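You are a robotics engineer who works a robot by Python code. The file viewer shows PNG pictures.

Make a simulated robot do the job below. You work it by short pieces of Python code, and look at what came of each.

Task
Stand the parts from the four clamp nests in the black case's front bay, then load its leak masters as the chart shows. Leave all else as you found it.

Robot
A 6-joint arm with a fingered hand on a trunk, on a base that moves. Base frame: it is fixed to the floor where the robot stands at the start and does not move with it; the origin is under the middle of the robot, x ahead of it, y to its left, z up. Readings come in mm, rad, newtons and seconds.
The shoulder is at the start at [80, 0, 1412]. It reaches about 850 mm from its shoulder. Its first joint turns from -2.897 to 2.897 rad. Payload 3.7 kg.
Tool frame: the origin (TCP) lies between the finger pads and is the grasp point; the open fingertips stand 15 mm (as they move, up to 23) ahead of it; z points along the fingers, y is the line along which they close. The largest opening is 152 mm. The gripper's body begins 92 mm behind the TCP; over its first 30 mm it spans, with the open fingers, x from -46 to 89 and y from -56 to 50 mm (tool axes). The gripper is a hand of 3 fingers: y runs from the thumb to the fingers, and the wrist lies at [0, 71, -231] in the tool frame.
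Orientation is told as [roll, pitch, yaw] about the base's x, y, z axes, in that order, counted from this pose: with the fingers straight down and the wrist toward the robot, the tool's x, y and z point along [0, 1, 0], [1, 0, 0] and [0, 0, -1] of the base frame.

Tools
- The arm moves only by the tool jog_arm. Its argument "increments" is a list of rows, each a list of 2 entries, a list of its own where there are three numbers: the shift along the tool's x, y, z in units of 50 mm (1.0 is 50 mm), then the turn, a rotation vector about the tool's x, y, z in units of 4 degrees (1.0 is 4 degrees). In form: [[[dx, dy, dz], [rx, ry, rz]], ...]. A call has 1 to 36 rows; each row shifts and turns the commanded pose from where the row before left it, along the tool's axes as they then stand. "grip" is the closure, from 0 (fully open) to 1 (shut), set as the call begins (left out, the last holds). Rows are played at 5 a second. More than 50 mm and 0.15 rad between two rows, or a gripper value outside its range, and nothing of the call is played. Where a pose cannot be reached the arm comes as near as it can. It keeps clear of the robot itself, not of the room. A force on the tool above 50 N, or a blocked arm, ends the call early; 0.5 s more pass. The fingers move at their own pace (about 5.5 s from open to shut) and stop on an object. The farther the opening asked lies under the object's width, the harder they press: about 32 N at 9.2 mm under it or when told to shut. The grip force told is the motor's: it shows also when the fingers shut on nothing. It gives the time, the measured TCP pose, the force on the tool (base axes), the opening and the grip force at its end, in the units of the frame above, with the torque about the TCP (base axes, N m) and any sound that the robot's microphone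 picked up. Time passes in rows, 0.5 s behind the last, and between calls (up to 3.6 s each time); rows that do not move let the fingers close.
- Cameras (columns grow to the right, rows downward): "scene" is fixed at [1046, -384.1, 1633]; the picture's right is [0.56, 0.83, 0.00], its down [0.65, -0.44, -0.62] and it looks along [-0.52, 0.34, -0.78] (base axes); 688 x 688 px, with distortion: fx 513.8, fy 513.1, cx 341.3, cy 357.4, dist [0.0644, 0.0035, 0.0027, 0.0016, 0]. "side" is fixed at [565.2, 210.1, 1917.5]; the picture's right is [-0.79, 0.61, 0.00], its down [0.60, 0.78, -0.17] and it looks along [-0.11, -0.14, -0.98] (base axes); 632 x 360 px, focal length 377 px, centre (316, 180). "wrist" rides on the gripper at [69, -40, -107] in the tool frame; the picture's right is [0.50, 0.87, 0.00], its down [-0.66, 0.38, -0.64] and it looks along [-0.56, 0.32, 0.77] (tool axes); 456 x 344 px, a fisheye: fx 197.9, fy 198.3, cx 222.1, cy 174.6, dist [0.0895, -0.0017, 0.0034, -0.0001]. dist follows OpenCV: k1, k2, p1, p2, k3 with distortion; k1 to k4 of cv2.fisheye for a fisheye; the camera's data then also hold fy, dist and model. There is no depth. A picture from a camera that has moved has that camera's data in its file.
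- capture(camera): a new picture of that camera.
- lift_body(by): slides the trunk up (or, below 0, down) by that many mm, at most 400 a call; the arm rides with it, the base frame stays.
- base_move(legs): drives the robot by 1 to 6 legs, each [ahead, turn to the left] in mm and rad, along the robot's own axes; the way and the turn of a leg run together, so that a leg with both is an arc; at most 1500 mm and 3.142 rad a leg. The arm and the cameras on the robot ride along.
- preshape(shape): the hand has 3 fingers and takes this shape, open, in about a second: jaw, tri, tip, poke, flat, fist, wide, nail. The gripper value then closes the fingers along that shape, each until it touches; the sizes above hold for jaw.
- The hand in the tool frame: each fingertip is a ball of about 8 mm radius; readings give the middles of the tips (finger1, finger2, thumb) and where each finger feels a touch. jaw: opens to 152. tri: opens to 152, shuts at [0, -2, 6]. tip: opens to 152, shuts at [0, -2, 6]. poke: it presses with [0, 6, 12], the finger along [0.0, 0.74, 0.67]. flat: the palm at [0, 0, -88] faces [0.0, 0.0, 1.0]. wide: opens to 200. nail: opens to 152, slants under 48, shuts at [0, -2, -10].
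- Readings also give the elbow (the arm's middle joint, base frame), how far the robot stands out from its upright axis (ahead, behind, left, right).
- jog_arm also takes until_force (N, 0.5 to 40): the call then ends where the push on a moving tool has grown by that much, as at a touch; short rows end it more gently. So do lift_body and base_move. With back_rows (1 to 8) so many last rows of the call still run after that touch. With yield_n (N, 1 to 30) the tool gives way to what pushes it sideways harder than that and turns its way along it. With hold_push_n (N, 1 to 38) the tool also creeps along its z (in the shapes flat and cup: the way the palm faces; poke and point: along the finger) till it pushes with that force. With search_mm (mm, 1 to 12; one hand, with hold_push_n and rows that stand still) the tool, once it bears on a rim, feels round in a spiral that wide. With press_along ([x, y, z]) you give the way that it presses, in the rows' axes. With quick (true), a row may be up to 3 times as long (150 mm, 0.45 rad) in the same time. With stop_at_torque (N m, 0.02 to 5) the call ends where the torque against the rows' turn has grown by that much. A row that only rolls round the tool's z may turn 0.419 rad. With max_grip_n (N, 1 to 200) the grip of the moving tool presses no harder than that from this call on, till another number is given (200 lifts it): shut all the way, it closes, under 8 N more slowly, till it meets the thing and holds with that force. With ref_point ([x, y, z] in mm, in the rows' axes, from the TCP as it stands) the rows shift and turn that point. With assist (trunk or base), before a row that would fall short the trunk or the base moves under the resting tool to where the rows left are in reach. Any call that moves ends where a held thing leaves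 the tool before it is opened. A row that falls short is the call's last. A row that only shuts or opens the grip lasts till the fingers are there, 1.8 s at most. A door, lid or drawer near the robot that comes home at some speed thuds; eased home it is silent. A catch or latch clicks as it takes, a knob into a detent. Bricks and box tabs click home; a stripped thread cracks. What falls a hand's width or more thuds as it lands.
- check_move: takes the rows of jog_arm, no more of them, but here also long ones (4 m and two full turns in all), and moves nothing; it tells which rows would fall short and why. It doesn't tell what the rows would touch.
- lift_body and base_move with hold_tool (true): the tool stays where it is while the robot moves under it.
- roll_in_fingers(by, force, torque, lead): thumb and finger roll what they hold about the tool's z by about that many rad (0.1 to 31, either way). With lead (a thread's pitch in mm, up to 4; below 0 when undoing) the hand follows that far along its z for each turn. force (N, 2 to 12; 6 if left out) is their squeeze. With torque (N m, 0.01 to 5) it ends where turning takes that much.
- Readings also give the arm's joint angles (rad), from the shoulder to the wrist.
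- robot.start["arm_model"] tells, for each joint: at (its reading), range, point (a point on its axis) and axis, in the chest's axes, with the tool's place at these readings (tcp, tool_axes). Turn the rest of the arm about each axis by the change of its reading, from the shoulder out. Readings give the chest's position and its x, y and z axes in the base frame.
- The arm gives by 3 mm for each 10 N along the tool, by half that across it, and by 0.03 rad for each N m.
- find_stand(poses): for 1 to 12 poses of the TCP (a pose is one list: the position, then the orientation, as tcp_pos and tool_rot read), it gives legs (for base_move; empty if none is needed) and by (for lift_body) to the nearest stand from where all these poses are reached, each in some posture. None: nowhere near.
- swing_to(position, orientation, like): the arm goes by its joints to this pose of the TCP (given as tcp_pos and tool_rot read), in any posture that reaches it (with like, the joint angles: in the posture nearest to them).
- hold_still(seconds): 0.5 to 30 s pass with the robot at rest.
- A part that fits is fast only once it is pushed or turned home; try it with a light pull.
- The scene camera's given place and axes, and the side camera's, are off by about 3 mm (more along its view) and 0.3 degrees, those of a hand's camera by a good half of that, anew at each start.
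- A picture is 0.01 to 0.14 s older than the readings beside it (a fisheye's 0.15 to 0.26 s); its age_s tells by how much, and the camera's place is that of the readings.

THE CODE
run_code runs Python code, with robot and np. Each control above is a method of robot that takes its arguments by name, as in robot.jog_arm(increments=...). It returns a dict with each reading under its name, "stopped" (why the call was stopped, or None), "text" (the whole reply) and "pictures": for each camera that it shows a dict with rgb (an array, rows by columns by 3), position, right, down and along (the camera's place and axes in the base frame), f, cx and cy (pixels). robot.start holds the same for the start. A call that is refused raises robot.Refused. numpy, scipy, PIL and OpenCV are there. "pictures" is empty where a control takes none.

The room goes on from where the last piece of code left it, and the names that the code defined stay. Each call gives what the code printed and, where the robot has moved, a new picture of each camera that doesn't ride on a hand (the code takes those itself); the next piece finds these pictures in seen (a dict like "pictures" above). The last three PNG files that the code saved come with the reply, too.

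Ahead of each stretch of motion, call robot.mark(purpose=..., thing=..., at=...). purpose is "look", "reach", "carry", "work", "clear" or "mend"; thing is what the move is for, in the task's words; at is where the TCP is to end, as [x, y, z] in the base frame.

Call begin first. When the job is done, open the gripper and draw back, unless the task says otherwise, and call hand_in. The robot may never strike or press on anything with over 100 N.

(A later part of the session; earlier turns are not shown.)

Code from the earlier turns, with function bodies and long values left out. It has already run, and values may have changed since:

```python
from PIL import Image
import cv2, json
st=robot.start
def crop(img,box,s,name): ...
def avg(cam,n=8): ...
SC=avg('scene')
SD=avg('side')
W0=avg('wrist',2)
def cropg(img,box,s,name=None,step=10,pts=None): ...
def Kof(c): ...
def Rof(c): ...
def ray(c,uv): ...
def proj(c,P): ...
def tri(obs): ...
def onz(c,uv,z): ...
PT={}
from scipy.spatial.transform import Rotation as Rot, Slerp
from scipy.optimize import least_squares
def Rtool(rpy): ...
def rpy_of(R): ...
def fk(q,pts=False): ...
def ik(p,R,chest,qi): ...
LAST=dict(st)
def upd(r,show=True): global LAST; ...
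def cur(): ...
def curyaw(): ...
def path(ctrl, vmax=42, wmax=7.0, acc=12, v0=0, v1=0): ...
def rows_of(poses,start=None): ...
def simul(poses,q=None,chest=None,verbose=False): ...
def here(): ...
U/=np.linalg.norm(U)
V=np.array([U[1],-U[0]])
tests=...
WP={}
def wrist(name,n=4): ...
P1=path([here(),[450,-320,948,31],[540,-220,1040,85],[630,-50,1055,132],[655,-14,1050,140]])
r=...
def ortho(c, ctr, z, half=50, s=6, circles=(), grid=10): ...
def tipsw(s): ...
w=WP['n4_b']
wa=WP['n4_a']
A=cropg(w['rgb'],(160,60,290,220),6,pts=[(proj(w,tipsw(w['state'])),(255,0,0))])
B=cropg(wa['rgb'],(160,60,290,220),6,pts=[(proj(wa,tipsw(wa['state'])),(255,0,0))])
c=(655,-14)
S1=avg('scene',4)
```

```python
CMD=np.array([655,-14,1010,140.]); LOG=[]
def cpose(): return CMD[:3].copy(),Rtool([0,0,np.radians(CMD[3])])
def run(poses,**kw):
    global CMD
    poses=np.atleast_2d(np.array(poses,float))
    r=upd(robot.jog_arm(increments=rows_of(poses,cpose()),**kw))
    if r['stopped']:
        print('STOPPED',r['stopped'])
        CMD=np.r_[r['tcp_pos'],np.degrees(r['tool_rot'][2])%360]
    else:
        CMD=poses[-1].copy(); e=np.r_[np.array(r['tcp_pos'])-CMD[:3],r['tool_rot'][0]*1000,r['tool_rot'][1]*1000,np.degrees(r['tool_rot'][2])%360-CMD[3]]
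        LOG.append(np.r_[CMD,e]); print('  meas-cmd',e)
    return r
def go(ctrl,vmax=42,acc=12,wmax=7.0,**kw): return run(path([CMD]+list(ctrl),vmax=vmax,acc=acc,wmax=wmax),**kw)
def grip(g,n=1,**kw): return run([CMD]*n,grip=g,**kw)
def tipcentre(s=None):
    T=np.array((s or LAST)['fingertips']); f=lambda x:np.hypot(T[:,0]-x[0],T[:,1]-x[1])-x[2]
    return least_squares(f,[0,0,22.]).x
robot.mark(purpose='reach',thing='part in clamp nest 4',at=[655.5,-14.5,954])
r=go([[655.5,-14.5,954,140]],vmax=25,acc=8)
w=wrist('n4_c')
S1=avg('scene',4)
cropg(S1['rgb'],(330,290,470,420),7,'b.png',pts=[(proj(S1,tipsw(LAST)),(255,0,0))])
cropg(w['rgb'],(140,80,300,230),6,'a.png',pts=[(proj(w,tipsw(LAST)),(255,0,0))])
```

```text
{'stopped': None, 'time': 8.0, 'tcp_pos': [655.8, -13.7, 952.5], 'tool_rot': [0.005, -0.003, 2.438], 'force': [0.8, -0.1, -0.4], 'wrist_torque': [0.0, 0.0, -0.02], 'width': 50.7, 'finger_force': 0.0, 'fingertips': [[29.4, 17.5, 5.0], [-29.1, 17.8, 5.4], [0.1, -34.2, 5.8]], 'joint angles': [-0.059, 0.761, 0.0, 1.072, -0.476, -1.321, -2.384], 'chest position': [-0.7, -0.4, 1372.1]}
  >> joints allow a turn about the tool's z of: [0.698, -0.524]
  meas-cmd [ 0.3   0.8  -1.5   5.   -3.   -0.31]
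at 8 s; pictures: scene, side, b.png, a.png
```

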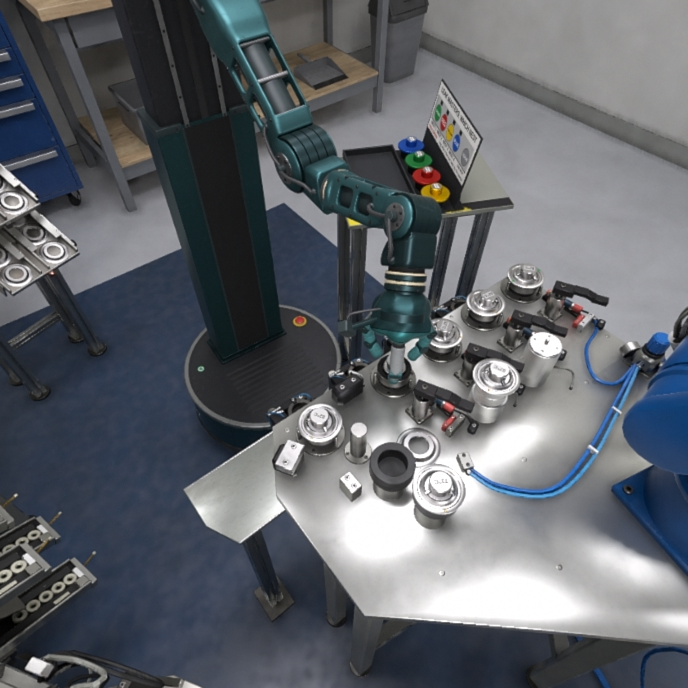

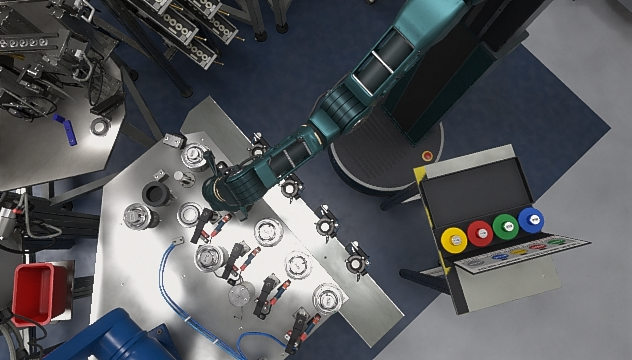

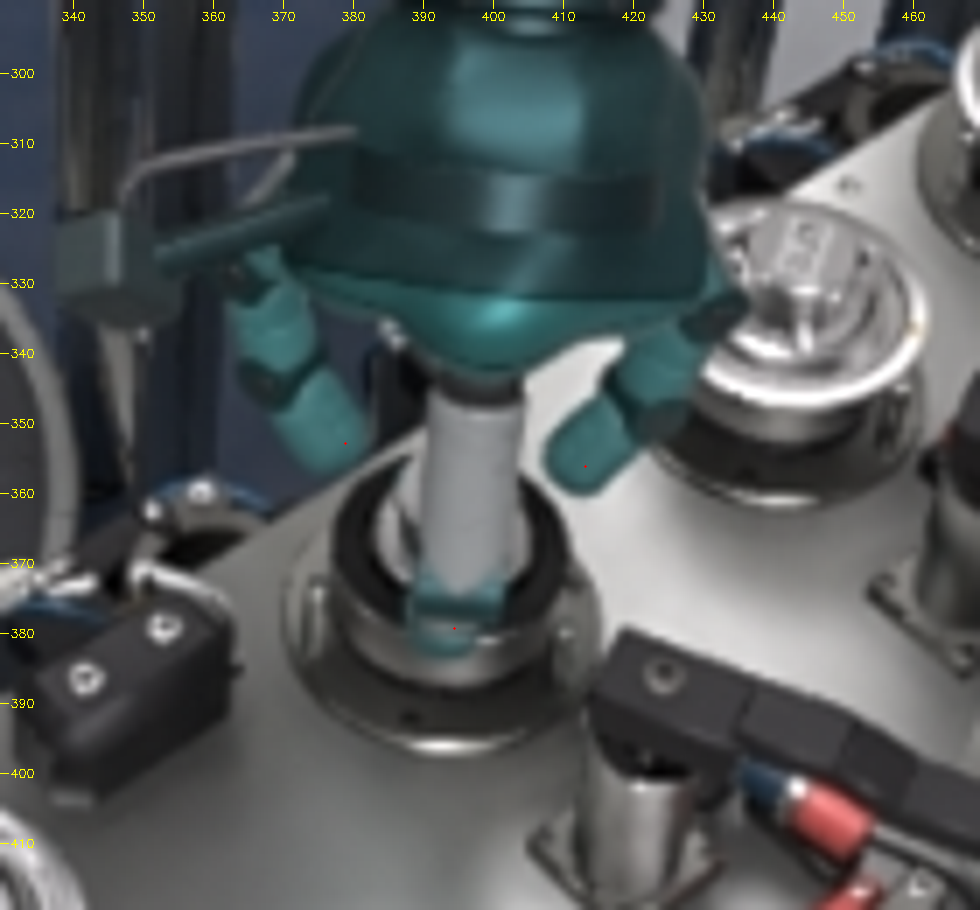

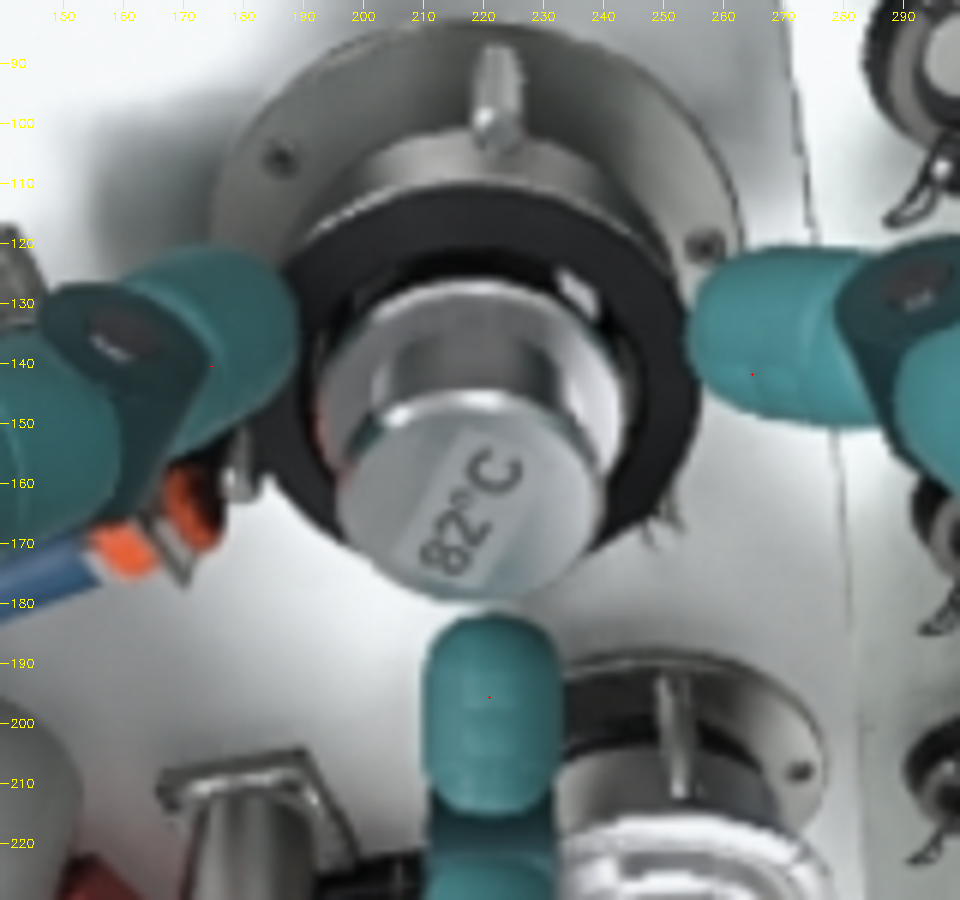

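```python
# nominal mount
Rm0=np.array([[0.5,np.sqrt(3)/2,0],[-np.sqrt(3)/2*np.cos(np.radians(40)),0.5*np.cos(np.radians(40)),-np.sin(np.radians(40))],[-np.sqrt(3)/2*np.sin(np.radians(40)),0.5*np.sin(np.radians(40)),np.cos(np.radians(40))]])
pm0=np.array([69.2,-40,-107.])
W0['state']=dict(st)
for k,c in list(WP.items())+[('0',W0)]:
    s=c['state'];R=Rtool(s['tool_rot']);print(k,R.T@(c['position']-s['tcp_pos']),np.degrees(Rot.from_matrix(Rof(c)@R@Rm0.T).as_rotvec()), 'fk',fk(np.array(s['joint angles']))[0]+s['chest position'],s['tcp_pos'], 'fromcam',c['position']-R@pm0)
def wcam(p,R,m=np.zeros(6),rgb=None):
    Rm=Rot.from_rotvec(np.radians(m[3:])).as_matrix()@Rm0; Rw=Rm@R.T
    c={k:W0[k] for k in('f','fy','cx','cy','dist','model')}
    c.update(position=np.array(p)+R@(pm0+m[:3]),right=Rw[0],down=Rw[1],along=Rw[2],rgb=rgb); return c
def ballpts(c,C,r=8.75):
    d=C-c['position'];D=np.linalg.norm(d);d/=D;a=np.cross(d,[0.3,0.5,0.1]);a/=np.linalg.norm(a);b=np.cross(d,a)
    t=np.linspace(0,2*np.pi,40)[:,None];return proj(c,C-d*r*r/D+r*np.sqrt(1-r*r/D/D)*(a*np.cos(t)+b*np.sin(t)))
ct=wcam(np.zeros(3),np.eye(3))
rowsI=[]
for c in (W0,WP['n4_a']):
    ims=[]
    for T in np.array(c['state']['fingertips']):
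        u=proj(ct,T)[0].astype(int);print(proj(ct,T)[0])
        ims.append(cropg(c['rgb'],(u[0]-22,u[1]-22,u[0]+22,u[1]+22),11,step=5,pts=[(ballpts(ct,T),(255,0,0))]))
    rowsI.append(np.hstack(ims))
Image.fromarray(np.vstack(rowsI)).save('a.png')
```

```text
n4_a [  68.91  -40.95 -105.97] [0.19 0.05 0.04] fk [ 653.38  -13.88 1049.46] [653.3, -13.8, 1049.7] fromcam [ 654.21  -14.19 1048.67]
n4_b [  70.85  -40.47 -108.17] [0.03 0.04 0.05] fk [ 653.61  -15.33 1010.64] [654.6, -13.8, 1010.3] fromcam [ 653.9   -15.36 1011.47]
n4_c [  72.42  -39.69 -106.46] [0.15 0.02 0.06] fk [654.09 -15.34 952.51] [655.8, -13.7, 952.5] fromcam [653.48 -15.96 951.98]
0 [  68.5   -38.49 -106.14] [-0.01  0.05  0.01] fk [ 407.67 -353.88  922.23] [407.4, -355.0, 923.2] fromcam [ 408.91 -355.7   922.34]
[338.03 105.78]
[222.35 228.6 ]
[106.81 104.76]
[267.9  138.43]
[223.22 193.35]
[176.98 137.18]
at 8 s; pictures: a.png
```

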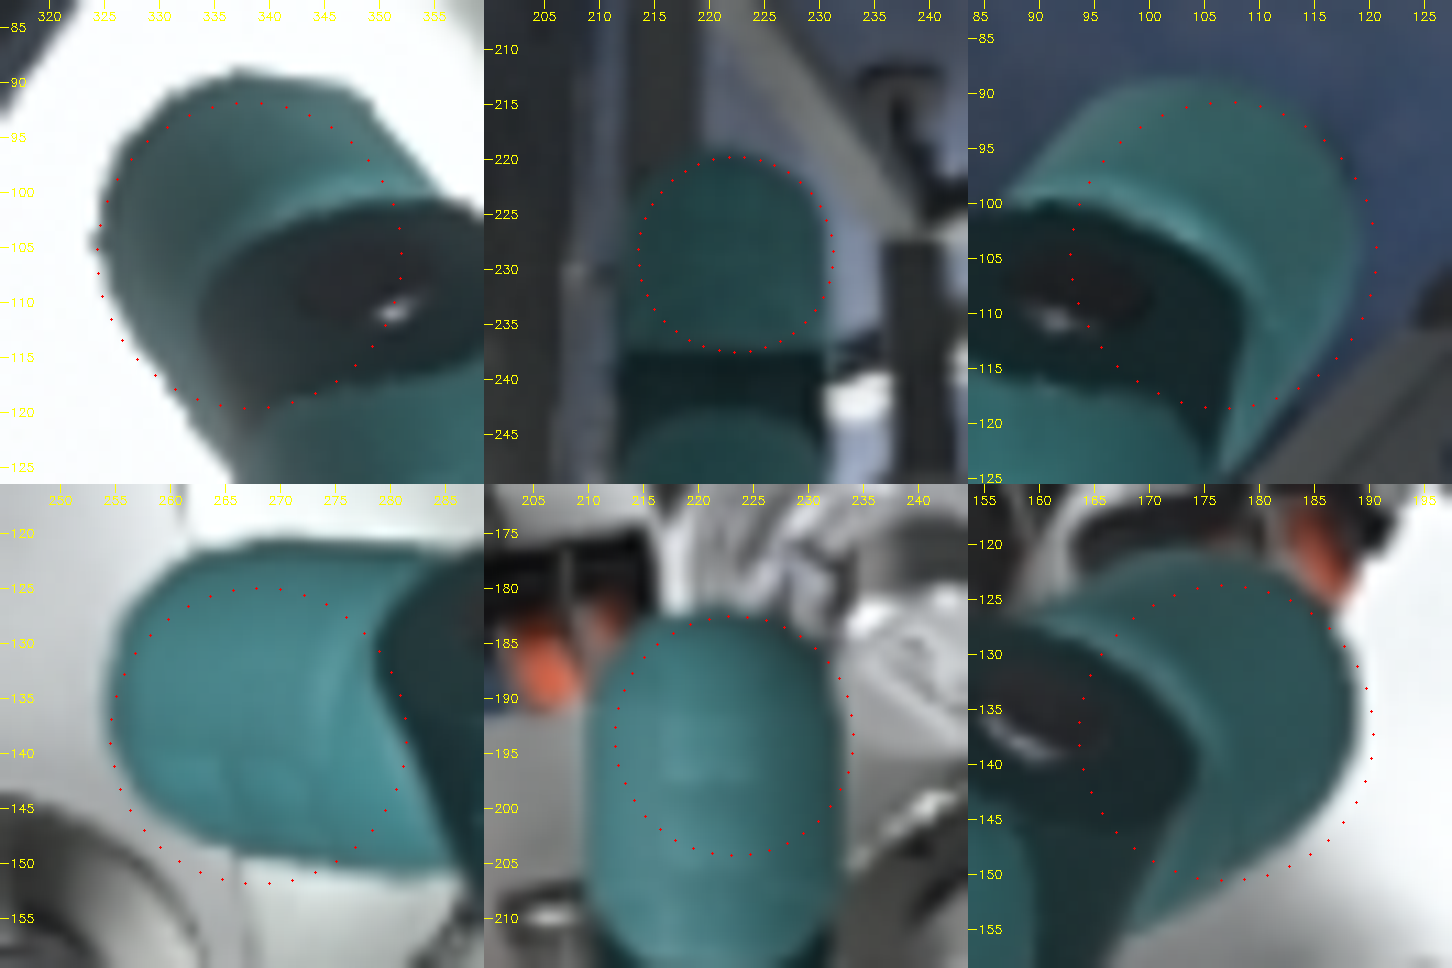

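```python
CHEST=np.array([-0.5,-0.1,1372.0])
def fused(c):
    s=c['state'];R=Rtool(s['tool_rot']);ch=np.array([-0.5,-0.1,s['chest position'][2] if abs(s['chest position'][2]-1372)>2.5 else 1372.0])
    pf,Rf=fk(np.array(s['joint angles']));Rc=(Rm0.T@Rof(c)).T
    Rr=Rot.from_matrix(np.array([R,Rf,Rc])).mean().as_matrix()
    return np.mean([pf+ch,s['tcp_pos'],c['position']-Rr@pm0],0),Rr
def fcam(c,m):
    d=dict(c);Rw=Rot.from_rotvec(np.radians(m[3:])).as_matrix()@Rof(c)
    d.update(position=c['position']+Rof(c).T@m[:3],right=Rw[0],down=Rw[1],along=Rw[2]);return d
OBS={ # point: {view:(u,v)}
 'h4L':{'n4_a':(197,79.7),'n4_b':(194.5,86.5),'n4_c':(186,105.7),'SC':(388,392.1)},
 'h4R':{'n4_a':(243.7,89.6),'n4_b':(249,98.3),'n4_c':(257,120.8),'SD':(248.2,191.3)},
 'h3L':{'n4_a':(222.8,154.7),'n4_b':(224.2,170),'SC':(436.2,357.1)},
 'h3R':{'n4_a':(259.6,161.7),'n4_b':(265.2,177.1),'n4_c':(272.6,208)},
 'k4':{'n4_a':(217.7,110.4),'n4_b':(218.9,125.3),'n4_c':(218,164.5),'SC':(395,359)},
 'cl3':{'n4_a':(183.6,203),'n4_b':(180.3,226),'SC':(475.6,348.3),'SD':(235.8,248.3)},
 'cl4':{'n4_a':(140,127.3),'SC':(424.2,386),'SD':(205.5,213.2)},
 'bolt3':{'n4_a':(266.3,189.2),'n4_b':(271.3,204.2),'SC':(450.5,316),'SD':(295.3,242.8)},
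 'scrA':{'n4_a':(221.3,35.7),'n4_b':(223.5,34.7),'SC':(353,379),'SD':(225.8,172.8)},
 'scrB':{'n4_a':(215,12),'n4_b':(215.7,5.7),'SC':(341.8,386.4),'SD':(220.2,166.5)},
 'cl2':{'SC':(520.8,314.5),'SD':(267.7,283.6)},'cl1':{'SC':(562.7,285),'SD':(299.6,321)},
 'k3':{'SC':(444.3,325.3),'SD':(265.5,231.7),'n4_a':(241.5,188),'n4_b':(245,209)},
 'k2':{'SC':(488,294.3),'SD':(297,266)},'k1':{'SC':(528.5,267.5),'SD':(327.8,301)},
 'Y':{'SC':(436,185.4),'SD':(455.8,239.7)},'R':{'SC':(427.1,169),'SD':(482.1,232.8)},'G':{'SC':(419,153.4),'SD':(508.4,225.9)},'B':{'SC':(411.2,138.4),'SD':(534.4,219)},
 'tabFR':{'SC':(348.7,225.5),'SD':(412.6,168),'n4_a':(412.3,159.5),'n4_b':(423.3,169.8)},
 'lidTR':{'SC':(482,138),'SD':(473,274),'n4_a':(373.2,285),'n4_b':(379.8,298)},
 'lidTL':{'SC':(442.2,78.6),'SD':(591.5,242.3),'n4_a':(423,276),'n4_b':(429,286.3)},
 'estop':{'SC':(299.6,320.5),'SD':(427,155.2),'n4_a':(371.5,81.2),'n4_b':(377.3,83.2)},
}
TIPW=[(W0['state']['fingertips'][0],(337.8,103.5)),(W0['state']['fingertips'][1],(221.3,228.2)),(W0['state']['fingertips'][2],(105.2,103)),
      (WP['n4_a']['state']['fingertips'][0],(267.5,135.6)),(WP['n4_a']['state']['fingertips'][1],(221.4,192.6)),(WP['n4_a']['state']['fingertips'][2],(175.6,134.8))]
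TIPS=[('n4_b',0,(379,329.8)),('n4_b',1,(416,332.8)),('n4_c',0,(376.8,351.8)),('n4_c',1,(412.5,355.3))]
def BA():
    global MW,SCc,SDc,PTS,VP
    views=sorted({v for o in OBS.values() for v in o}-{'SC','SD'});F={v:fused(WP[v]) for v in views};names=list(OBS)
    def cams(x):
        C={'SC':fcam(SC,x[6:12]),'SD':fcam(SD,x[12:18])};Pz={}
        for i,v in enumerate(views):
            d=x[18+6*i:24+6*i];Pz[v]=(F[v][0]+d[:3],Rot.from_rotvec(np.radians(d[3:])).as_matrix()@F[v][1]);C[v]=wcam(*Pz[v],x[:6],WP[v]['rgb'])
        return C,Pz
    n0=18+6*len(views);C,_=cams(np.zeros(n0))
    x0=np.r_[np.zeros(n0),np.concatenate([tri([(C[v],u) for v,u in OBS[n].items()])[0] for n in names])]
    sig=np.r_[[1.7]*3,[0.22]*3,[3,3,5],[0.3]*3,[3,3,5],[0.3]*3,([0.5]*3+[0.08]*3)*len(views)]
    def f(x):
        C,Pz=cams(x);P=x[n0:].reshape(-1,3);r=[x[:n0]/sig]
        for v in C:
            idx=[i for i,n in enumerate(names) if v in OBS[n]]
            r.append(((proj(C[v],P[idx])-np.array([OBS[names[i]][v] for i in idx]))/0.4).ravel())
        ct=wcam(np.zeros(3),np.eye(3),x[:6])
        r.append(((proj(ct,[t for t,u in TIPW])-np.array([u for t,u in TIPW]))/0.9).ravel())
        for v,i,u in TIPS: r.append((proj(C['SC'],Pz[v][0]+Pz[v][1]@np.array(WP[v]['state']['fingertips'][i]))[0]-u)/0.8)
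        return np.concatenate(r)
    s=least_squares(f,x0,loss='soft_l1',f_scale=2);x=s.x;C,Pz=cams(x)
    MW=x[:6];SCc=C['SC'];SDc=C['SD'];PTS=dict(zip(names,x[n0:].reshape(-1,3)));VP=C
    print('cost',s.cost,'mount',MW,'SC',x[6:12],'SD',x[12:18]);print(x[18:n0].reshape(-1,6))
    for n in names: print(n,PTS[n],'res %.1f'%max(np.abs(proj(C[v],PTS[n])[0]-u).max() for v,u in OBS[n].items()))
    return Pz
Pz=BA();print(Pz['n4_c'][0], Pz['n4_c'][1].T@(PTS['k4']-Pz['n4_c'][0]))
```

```text
cost 21.62318689583597 mount [-1.19  0.97 -0.23 -0.03 -0.24 -0.06] SC [-0.11 -0.62  4.14  0.13 -0.1  -0.23] SD [ 0.72 -0.25  1.99 -0.01  0.1   0.09]
[[-0.24 -1.1   0.32 -0.01  0.05 -0.03]
 [ 0.41  0.48 -0.3   0.   -0.02  0.04]
 [-0.09  0.3   0.02  0.    0.    0.  ]]
h4L [677.99 -41.38 906.12] res 0.3
h4R [622.93 -18.34 907.28] res 0.1
h3L [666.22  74.76 907.29] res 0.1
h3R [610.86 100.49 904.18] res 0.1
k4 [656.39 -14.8  955.62] res 0.1
cl3 [724.65  94.57 978.16] res 0.2
cl4 [736.05 -22.3  977.85] res 0.4
bolt3 [601.72 167.43 900.46] res 0.8
scrA [639.21 -87.48 935.67] res 0.3
scrB [ 641.13 -111.4   935.43] res 0.3
cl2 [712.03 209.55 978.38] res 0.3
cl1 [701.87 324.42 977.18] res 0.0
k3 [645.   102.7  955.83] res 0.2
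k2 [631.81 218.65 955.7 ] res 0.2
k1 [622.17 331.46 956.3 ] res 0.0
Y [260.5  419.19 905.46] res 0.1
R [192.54 448.11 903.85] res 0.1
G [124.48 477.29 902.95] res 0.0
B [ 56.92 505.53 903.5 ] res 0.0
tabFR [208.75 201.4  848.45] res 0.5
lidTR [ 317.77  475.83 1030.7 ] res 0.3
lidTL [  53.78  587.17 1032.17] res 0.6
estop [-78.84 189.68 254.53] res 0.2
[654.46 -14.55 952.36] [-1.05 -1.62 -3.27]
at 8 s; pictures: none, as the robot has not moved
```

```python
r=run([[657.2,-14.7,955,140]]*2,grip=1.0,max_grip_n=20)
w=wrist('n4_d')
cropg(w['rgb'],(140,80,300,230),6,'a.png')
print(tipcentre(),fused(w)[0])
```

```text
{'stopped': None, 'time': 8.9, 'tcp_pos': [655.2, -16.0, 954.9], 'tool_rot': [0.005, -0.002, 2.438], 'force': [1.0, -0.6, 0.2], 'wrist_torque': [0.01, 0.01, 0.0], 'width': 27.6, 'finger_force': 0.0, 'fingertips': [[21.9, 12.1, 5.6], [-20.3, 12.1, 5.6], [0.6, -21.3, 7.1]], 'joint angles': [-0.058, 0.764, 0.0, 1.072, -0.475, -1.323, -2.388], 'chest position': [-0.6, -0.4, 1372.1]}
  >> touch: [-, -, [-0.7, -13.4, 7.6]] | joints allow a turn about the tool's z of: [0.873, -0.524]
  meas-cmd [-2.   -1.3  -0.1   5.   -2.   -0.31]
[ 0.8   2.06 23.37] [654.83 -16.33 954.3 ]
at 9 s; pictures: scene, side, a.png
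```

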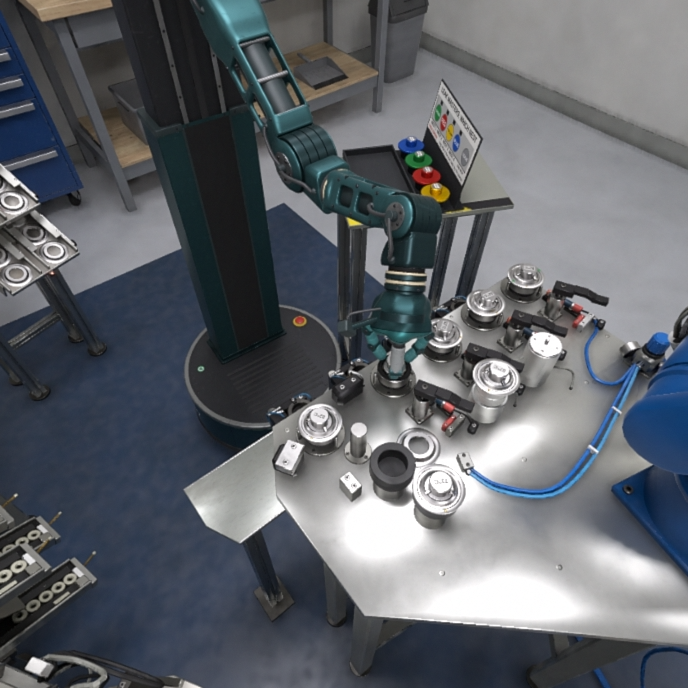

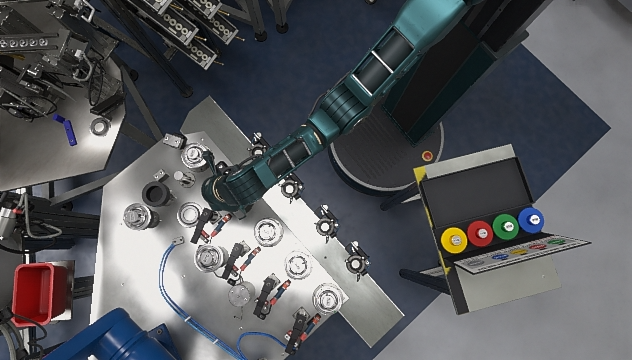

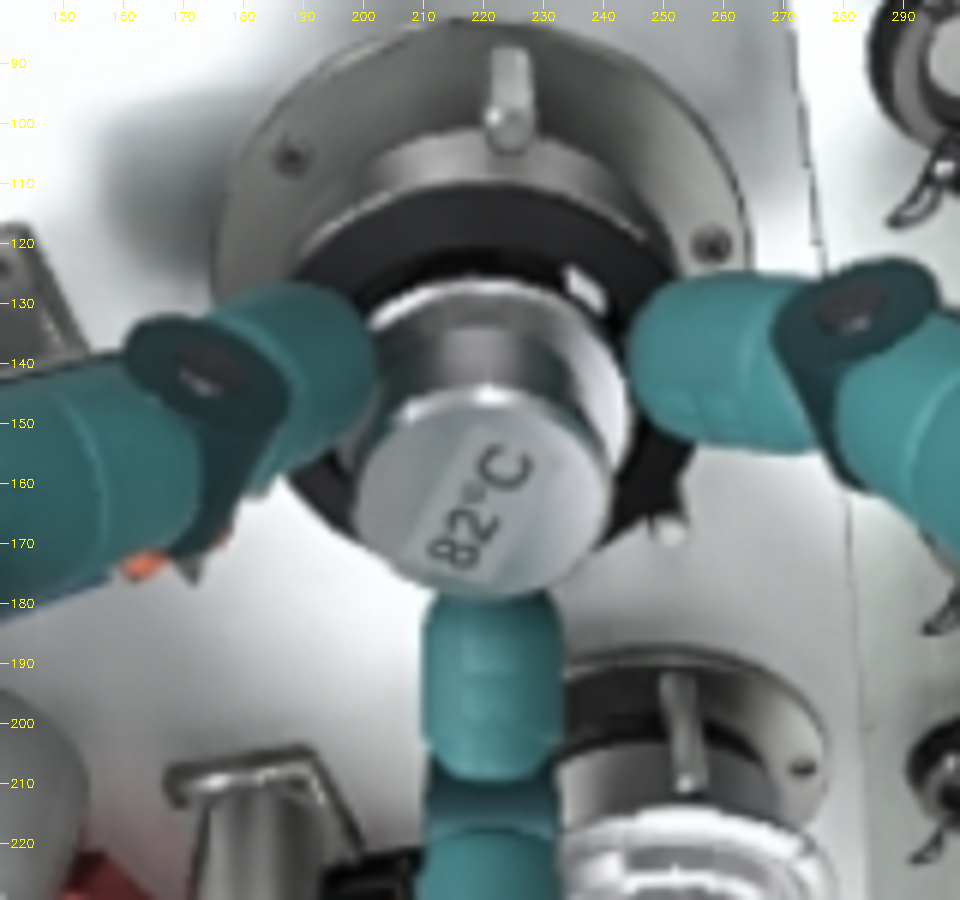

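```python
r=upd(robot.hold_still(seconds=0.5))
w=wrist('n4_d')
cropg(w['rgb'],(140,80,300,230),6,'a.png')
print(tipcentre(),fused(w)[0])
```

```text
{'stopped': None, 'time': 9.4, 'tcp_pos': [657.0, -14.3, 954.9], 'tool_rot': [0.005, -0.002, 2.438], 'force': [0.2, -1.2, 0.3], 'wrist_torque': [-0.04, -0.04, 0.02], 'width': 23.6, 'finger_force': 13.9, 'fingertips': [[17.3, 9.7, 6.7], [-19.6, 11.1, 5.9], [-0.5, -19.0, 5.5]], 'joint angles': [-0.059, 0.768, 0.0, 1.066, -0.476, -1.321, -2.384], 'chest position': [-0.8, -0.4, 1372.1]}
  >> mean force: [0.67, -0.46, 0.33] | touch: [[11.7, 7.2, 7.3], [-14.1, 7.0, 6.6], [-1.3, -13.4, 6.2]]
[-1.49  1.48 20.51] [656.72 -15.28 954.63]
at 9 s; pictures: scene, side, a.png
```

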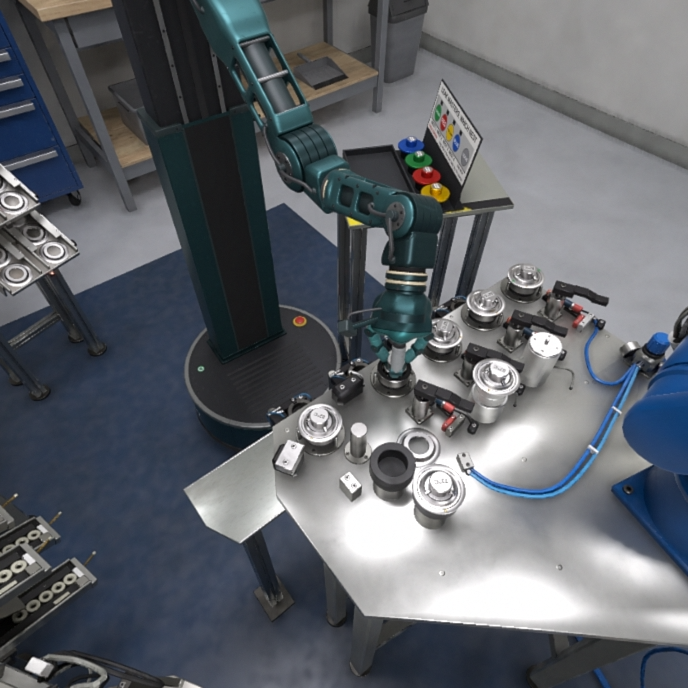

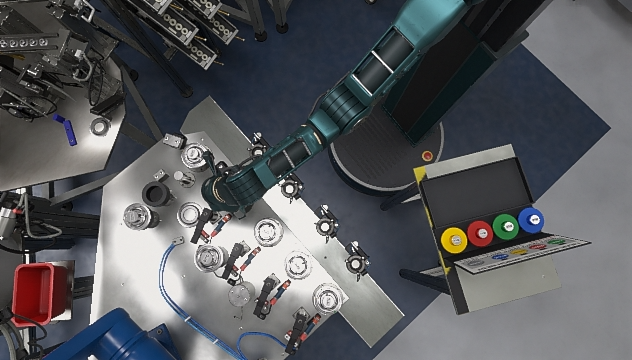

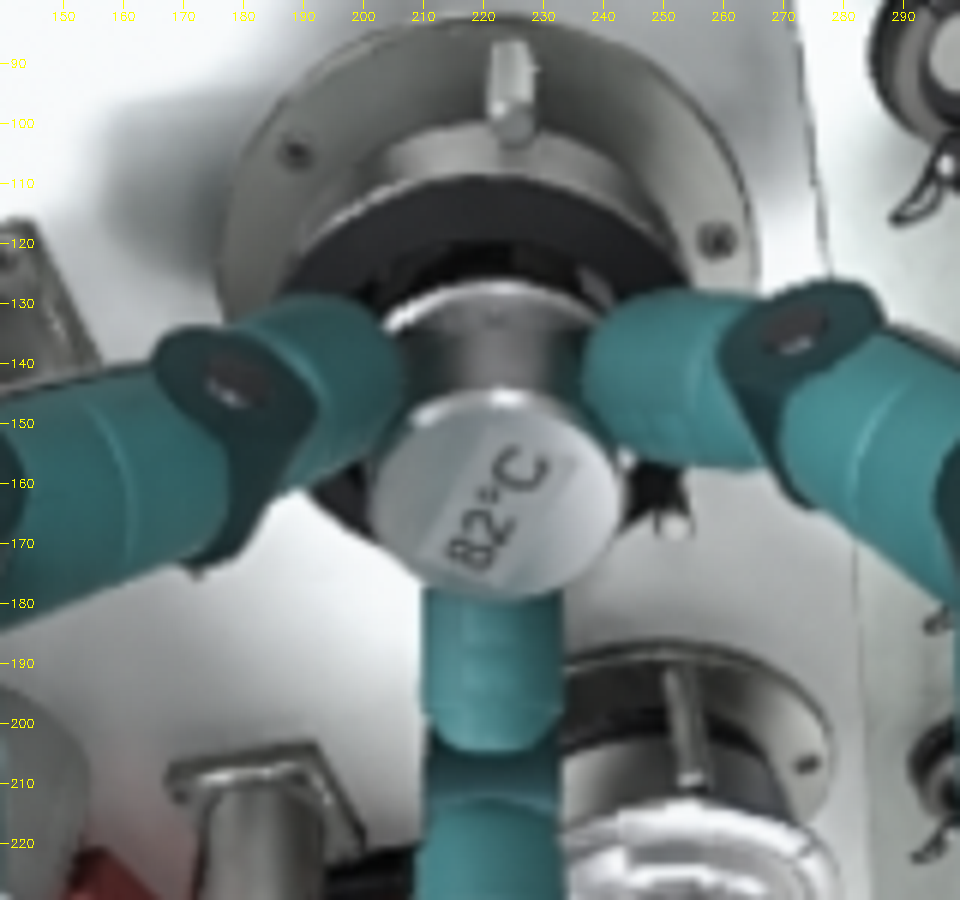

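```python
U=(PTS['B']-PTS['Y'])[:2];U/=np.linalg.norm(U);V=np.array([U[1],-U[0]])
def uv(u,v): return list(u*U+v*V)
def touv(P): P=np.atleast_2d(P); return np.c_[P[:,:2]@U,P[:,:2]@V,P[:,2]].squeeze()
for n,a,b in [('bayFR',(364,214.3),(421,181)),('bayFL',(342.3,149.6),(517,156)),('bayBL',(392,144),(534.3,201.7)),('bayBR',(421,206.6),(435.3,228)),('floorBL',(390,150.5),(529.3,202.5)),('chartBR',(461,185.5),(453,262)),('chartBL',(427.5,126),(553,235))]:
    P,e=tri([(SCc,a),(SDc,b)]);print(n,touv(P),e)
for n in ('Y','R','G','B','lidTR','lidTL'): print(n,touv(PTS[n]))
```

```text
bayFR [-106.58  307.79  869.94] [array([1.3, 0.4]), array([ 0.2, -1.1])]
bayFL [175.67 308.16 874.92] [array([0.5, 0.2]), array([ 0.1, -0.6])]
bayBL [177.03 444.98 875.37] [array([-0.2, -0.1]), array([-0. ,  0.2])]
bayBR [-109.62  445.23  875.03] [array([0.4, 0.1]), array([ 0.1, -0.3])]
floorBL [174.07 442.18 857.89] [array([0.6, 0.2]), array([ 0.1, -0.6])]
chartBR [-104.47  538.96  916.31] [array([0.3, 0.1]), array([ 0. , -0.3])]
chartBL [168.93 537.63 918.98] [array([0.1, 0. ]), array([ 0. , -0.1])]
Y [-76.16 487.63 905.46]
R [ -2.29 487.72 903.85]
G [ 71.76 488.01 902.95]
B [144.98 487.63 903.5 ]
lidTR [-106.77  562.13 1030.7 ]
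lidTL [ 179.74  561.56 1032.17]
at 9 s; pictures: none, as the robot has not moved
```

```python
x,y,z,a=CMD
T=uv(143,385)
ctrl=[[x,y,z+25,a],[x,y,z+65,a],[450,180,1025,178],[230,310,1000,208],T+[985,218],T+[930,218]]
P=path([CMD]+ctrl,acc=9); simul(P,verbose=True)
chk=robot.check_move(increments=rows_of(P,cpose()))['text'];print(chk)
if chk.startswith('every'):
    robot.mark(purpose='carry',thing='part from clamp nest 4 to the front bay',at=T+[903])
    r=run(P)
    w=wrist('b4_a');cropg(w['rgb'],(0,0,456,344),2.6,'a.png',step=20)
    S1=avg('scene',4);cropg(S1['rgb'],(320,80,480,235),6,'b.png',pts=[(proj(SCc,tipsw(LAST)),(255,0,0))])
```

```text
[657.2  -14.7  959.97 140.  ] [-0.06  0.77  0.    1.08 -0.47 -1.33 -2.39] 0.0 [ 342.19   15.37 1152.41]
[657.2  -14.7  973.81 140.  ] [-0.06  0.78  0.    1.11 -0.47 -1.37 -2.41] 0.0 [ 344.12   15.48 1154.75]
[657.2  -14.7  996.52 140.  ] [-0.06  0.8   0.    1.16 -0.46 -1.43 -2.45] 0.0 [ 348.13   15.72 1159.75]
[ 640.41    1.07 1013.27  143.08] [-0.09  0.76  0.    1.31 -0.44 -1.52 -2.52] 0.0 [ 338.48   22.3  1148.64]
[ 611.65   28.1  1018.83  148.35] [-0.14  0.68  0.    1.5  -0.42 -1.6  -2.59] 0.0 [ 318.73   33.   1128.81]
[ 581.32   56.61 1021.42  153.92] [-0.2   0.61  0.    1.66 -0.4  -1.67 -2.65] 0.0 [ 298.32   43.73 1111.87]
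[ 550.93   85.15 1022.56  159.49] [-0.27  0.54  0.    1.79 -0.39 -1.72 -2.7 ] 0.0 [ 278.36   53.91 1098.12]
[ 520.05  113.18 1022.92  165.02] [-0.34  0.49  0.    1.9  -0.38 -1.77 -2.74] 0.0 [ 258.65   63.24 1086.74]
[ 488.32  140.25 1022.6   170.47] [-0.42  0.43  0.    2.   -0.38 -1.81 -2.76] 0.0 [ 238.94   71.44 1077.13]
[ 455.75  166.28 1021.58  175.82] [-0.51  0.38  0.    2.09 -0.38 -1.84 -2.78] 0.0 [ 219.25   78.37 1069.01]
[ 422.33  191.17 1019.81  181.07] [-0.61  0.34  0.    2.16 -0.38 -1.87 -2.78] 0.0 [ 199.69   83.87 1062.16]
[ 388.09  214.84 1017.27  186.21] [-0.72  0.3   0.    2.22 -0.4  -1.89 -2.78] 0.0 [ 180.45   87.83 1056.43]
[ 353.03  237.18 1013.93  191.21] [-0.83  0.26  0.    2.26 -0.41 -1.9  -2.77] 0.0 [ 161.85   90.22 1051.72]
[ 317.28  258.29 1009.97  196.  ] [-0.95  0.23  0.    2.29 -0.44 -1.91 -2.75] 0.0 [ 144.42   91.47 1048.08]
[ 281.19  278.86 1006.14  200.34] [-1.08  0.21  0.    2.3  -0.47 -1.91 -2.71] 0.0 [ 128.99   93.22 1045.85]
[ 244.8   298.91 1002.54  204.19] [-1.21  0.2   0.    2.29 -0.51 -1.92 -2.67] 0.0 [ 115.31   96.37 1044.96]
[208.09 318.42 999.17 207.52] [-1.34  0.21  0.    2.27 -0.55 -1.92 -2.62] 0.0 [ 102.71  101.52 1045.38]
[171.06 337.35 996.04 210.31] [-1.47  0.22  0.    2.23 -0.59 -1.93 -2.56] 0.0 [  90.31  108.94 1047.12]
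[133.7  355.67 993.17 212.54] [-1.59  0.25  0.    2.17 -0.63 -1.93 -2.5 ] 0.0 [  77.25  118.5  1050.3 ]
[ 96.19 373.49 989.37 214.33] [-1.69  0.29  0.    2.09 -0.66 -1.93 -2.43] 0.0 [  63.13  129.07 1054.8 ]
[ 60.95 390.21 980.57 216.  ] [-1.78  0.32  0.    2.   -0.67 -1.91 -2.35] 0.0 [  49.39  137.42 1059.34]
[ 35.41 402.33 966.26 217.21] [-1.84  0.34  0.    1.9  -0.67 -1.86 -2.28] 0.0 [  39.91  140.84 1061.92]
[ 22.29 408.55 948.75 217.83] [-1.87  0.34  0.    1.83 -0.67 -1.81 -2.22] 0.0 [  36.12  139.24 1061.69]
[ 18.92 410.16 935.23 217.99] [-1.88  0.33  0.    1.79 -0.66 -1.78 -2.18] 0.0 [  36.13  135.84 1060.19]
[ 18.67 410.27 930.   218.  ] [-1.88  0.32  0.    1.78 -0.66 -1.76 -2.17] 0.0 [  36.58  134.18 1059.41]
rows 25 maxerr 0.0 qmin [-1.88  0.2   0.    1.08 -0.67 -1.93 -2.78] qmax [-0.06  0.8   0.    2.3  -0.38 -1.33 -2.17] maxstep 0.18
every row is in reach
fingertips at the last pose, as now bent (base frame): [[20.0, 390.0, 925.0], [-3.0, 418.0, 925.0], [33.0, 421.0, 925.0]]
{'stopped': None, 'time': 14.9, 'tcp_pos': [19.5, 411.2, 930.9], 'tool_rot': [-0.001, -0.004, -2.479], 'force': [-0.5, -0.4, -1.2], 'wrist_torque': [-0.02, 0.03, 0.02], 'width': 22.2, 'finger_force': 14.2, 'fingertips': [[17.3, 9.7, 6.7], [-19.6, 11.1, 5.9], [0.1, -18.4, 5.6]], 'joint angles': [-1.876, 0.325, 0.0, 1.775, -0.656, -1.766, -2.169], 'chest position': [-0.8, -0.1, 1372.1]}
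  >> touch: [[12.1, 7.4, 6.6], [-13.5, 8.9, 7.0], [-0.3, -13.1, 5.2]] | joints allow a turn about the tool's z of: [0.349, -0.873]
  meas-cmd [ 0.83  0.93  0.9  -1.   -4.   -0.04]
at 15 s; pictures: scene, side, a.png, b.png
```

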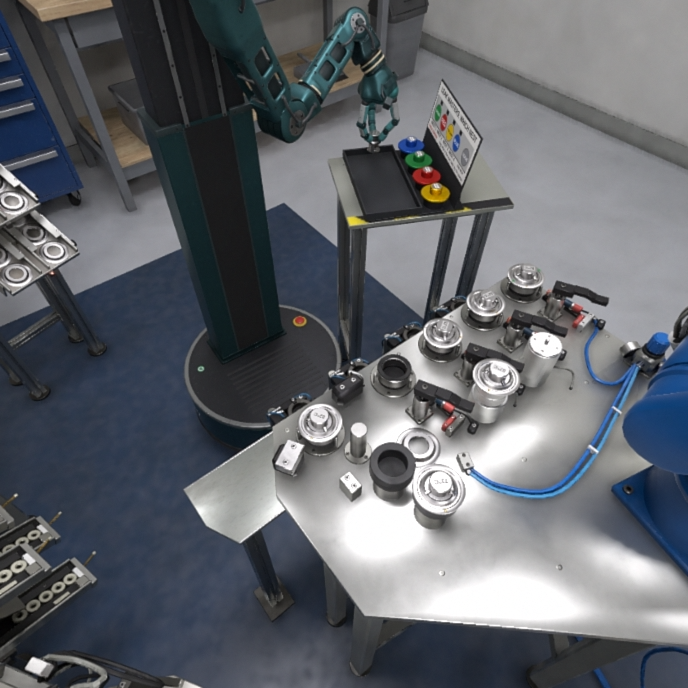

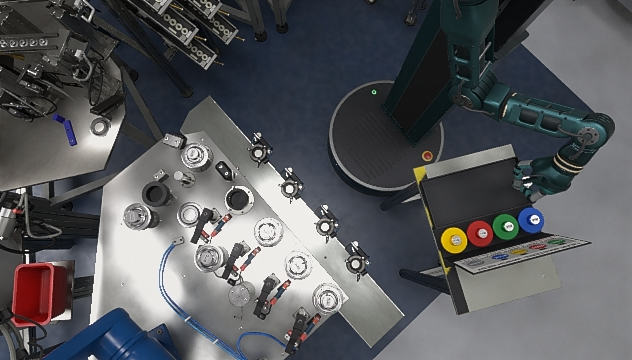

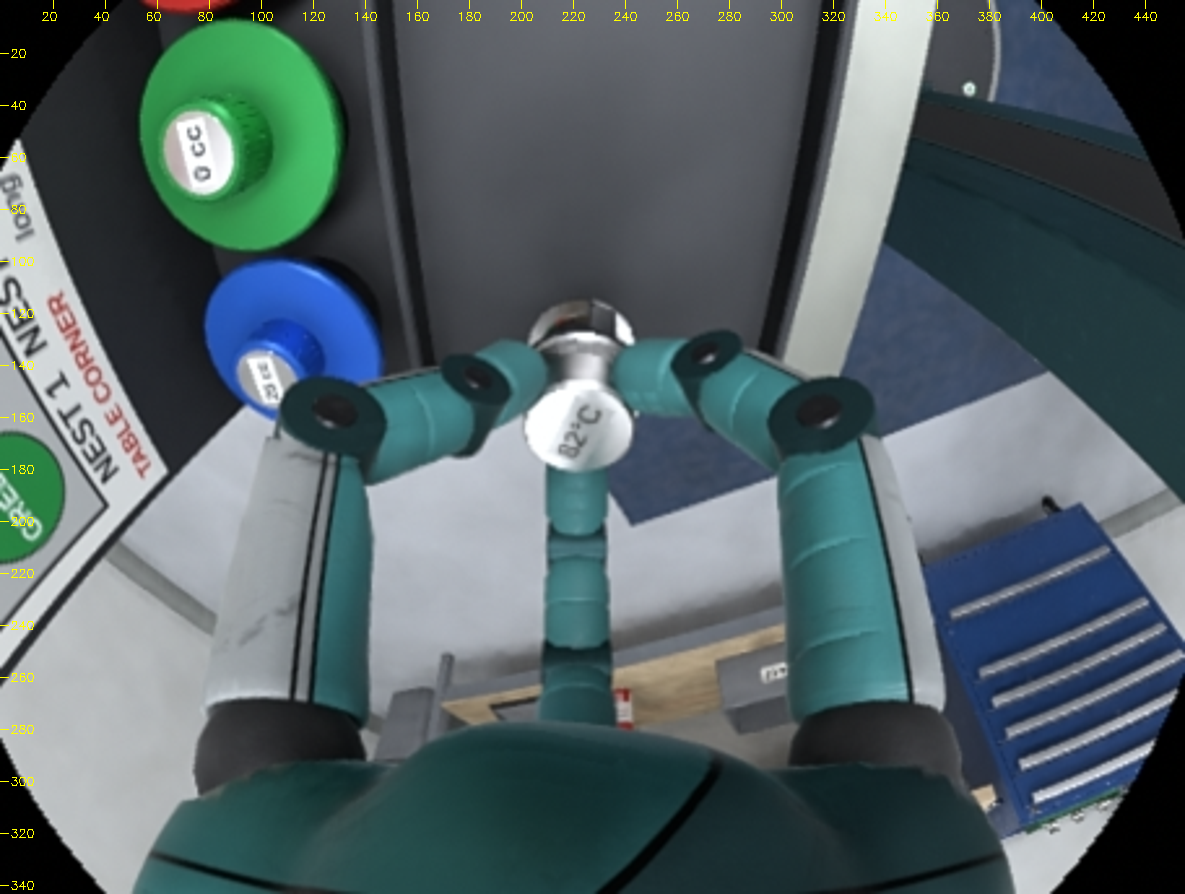

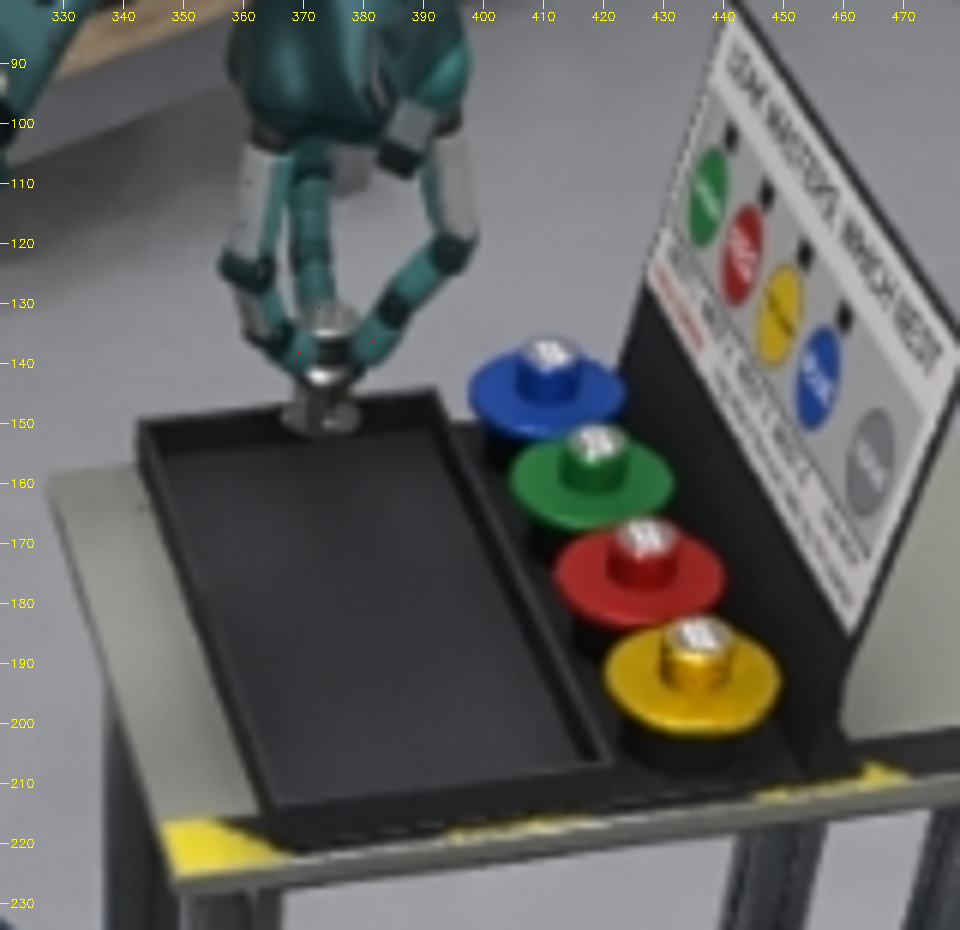

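```python
def view(name): return wcam(*fused(WP[name]),MW,WP[name]['rgb'])
def circ(c,r,z,n=48):
    t=np.linspace(0,2*np.pi,n,endpoint=False);return np.c_[c[0]+r*np.cos(t),c[1]+r*np.sin(t),np.full(n,z)]
def rect(u0,u1,v0,v1,z,n=40):
    C=[uv(u0,v0),uv(u1,v0),uv(u1,v1),uv(u0,v1),uv(u0,v0)]
    return np.vstack([np.c_[np.linspace(C[i],C[i+1],n),np.full(n,z)] for i in range(4)])
c=view('b4_a')
pts=[(proj(c,rect(-106,174,311,442,857.5)),(255,0,0)),(proj(c,rect(-106,174,311,442,875)),(255,255,0))]
for n in 'RGB': pts+=[(proj(c,circ(PTS[n],35,886)),(255,0,255)),(proj(c,circ(PTS[n],14,904,24)),(255,0,0))]
p=fused(WP['b4_a'])[0]
pts+=[(proj(c,circ(p,19,p[2]-43,24)),(0,255,0))]
cropg(c['rgb'],(20,0,340,220),4.5,'a.png',step=20,pts=pts)
S1=avg('scene',6);SN4=dict(SCc,rgb=S1['rgb']);D1=dict(SDc,rgb=avg('side',6)['rgb'])
Image.fromarray(np.hstack([cropg(S1['rgb'],(365,340,425,400),8.34)[:500],ortho(SN4,PTS['k4'],932.5,41.7,6,(20,29)),ortho(D1,PTS['k4'],932.5,41.7,6,(20,29))])).save('b.png')
```

```text
at 15 s; pictures: a.png, b.png
```

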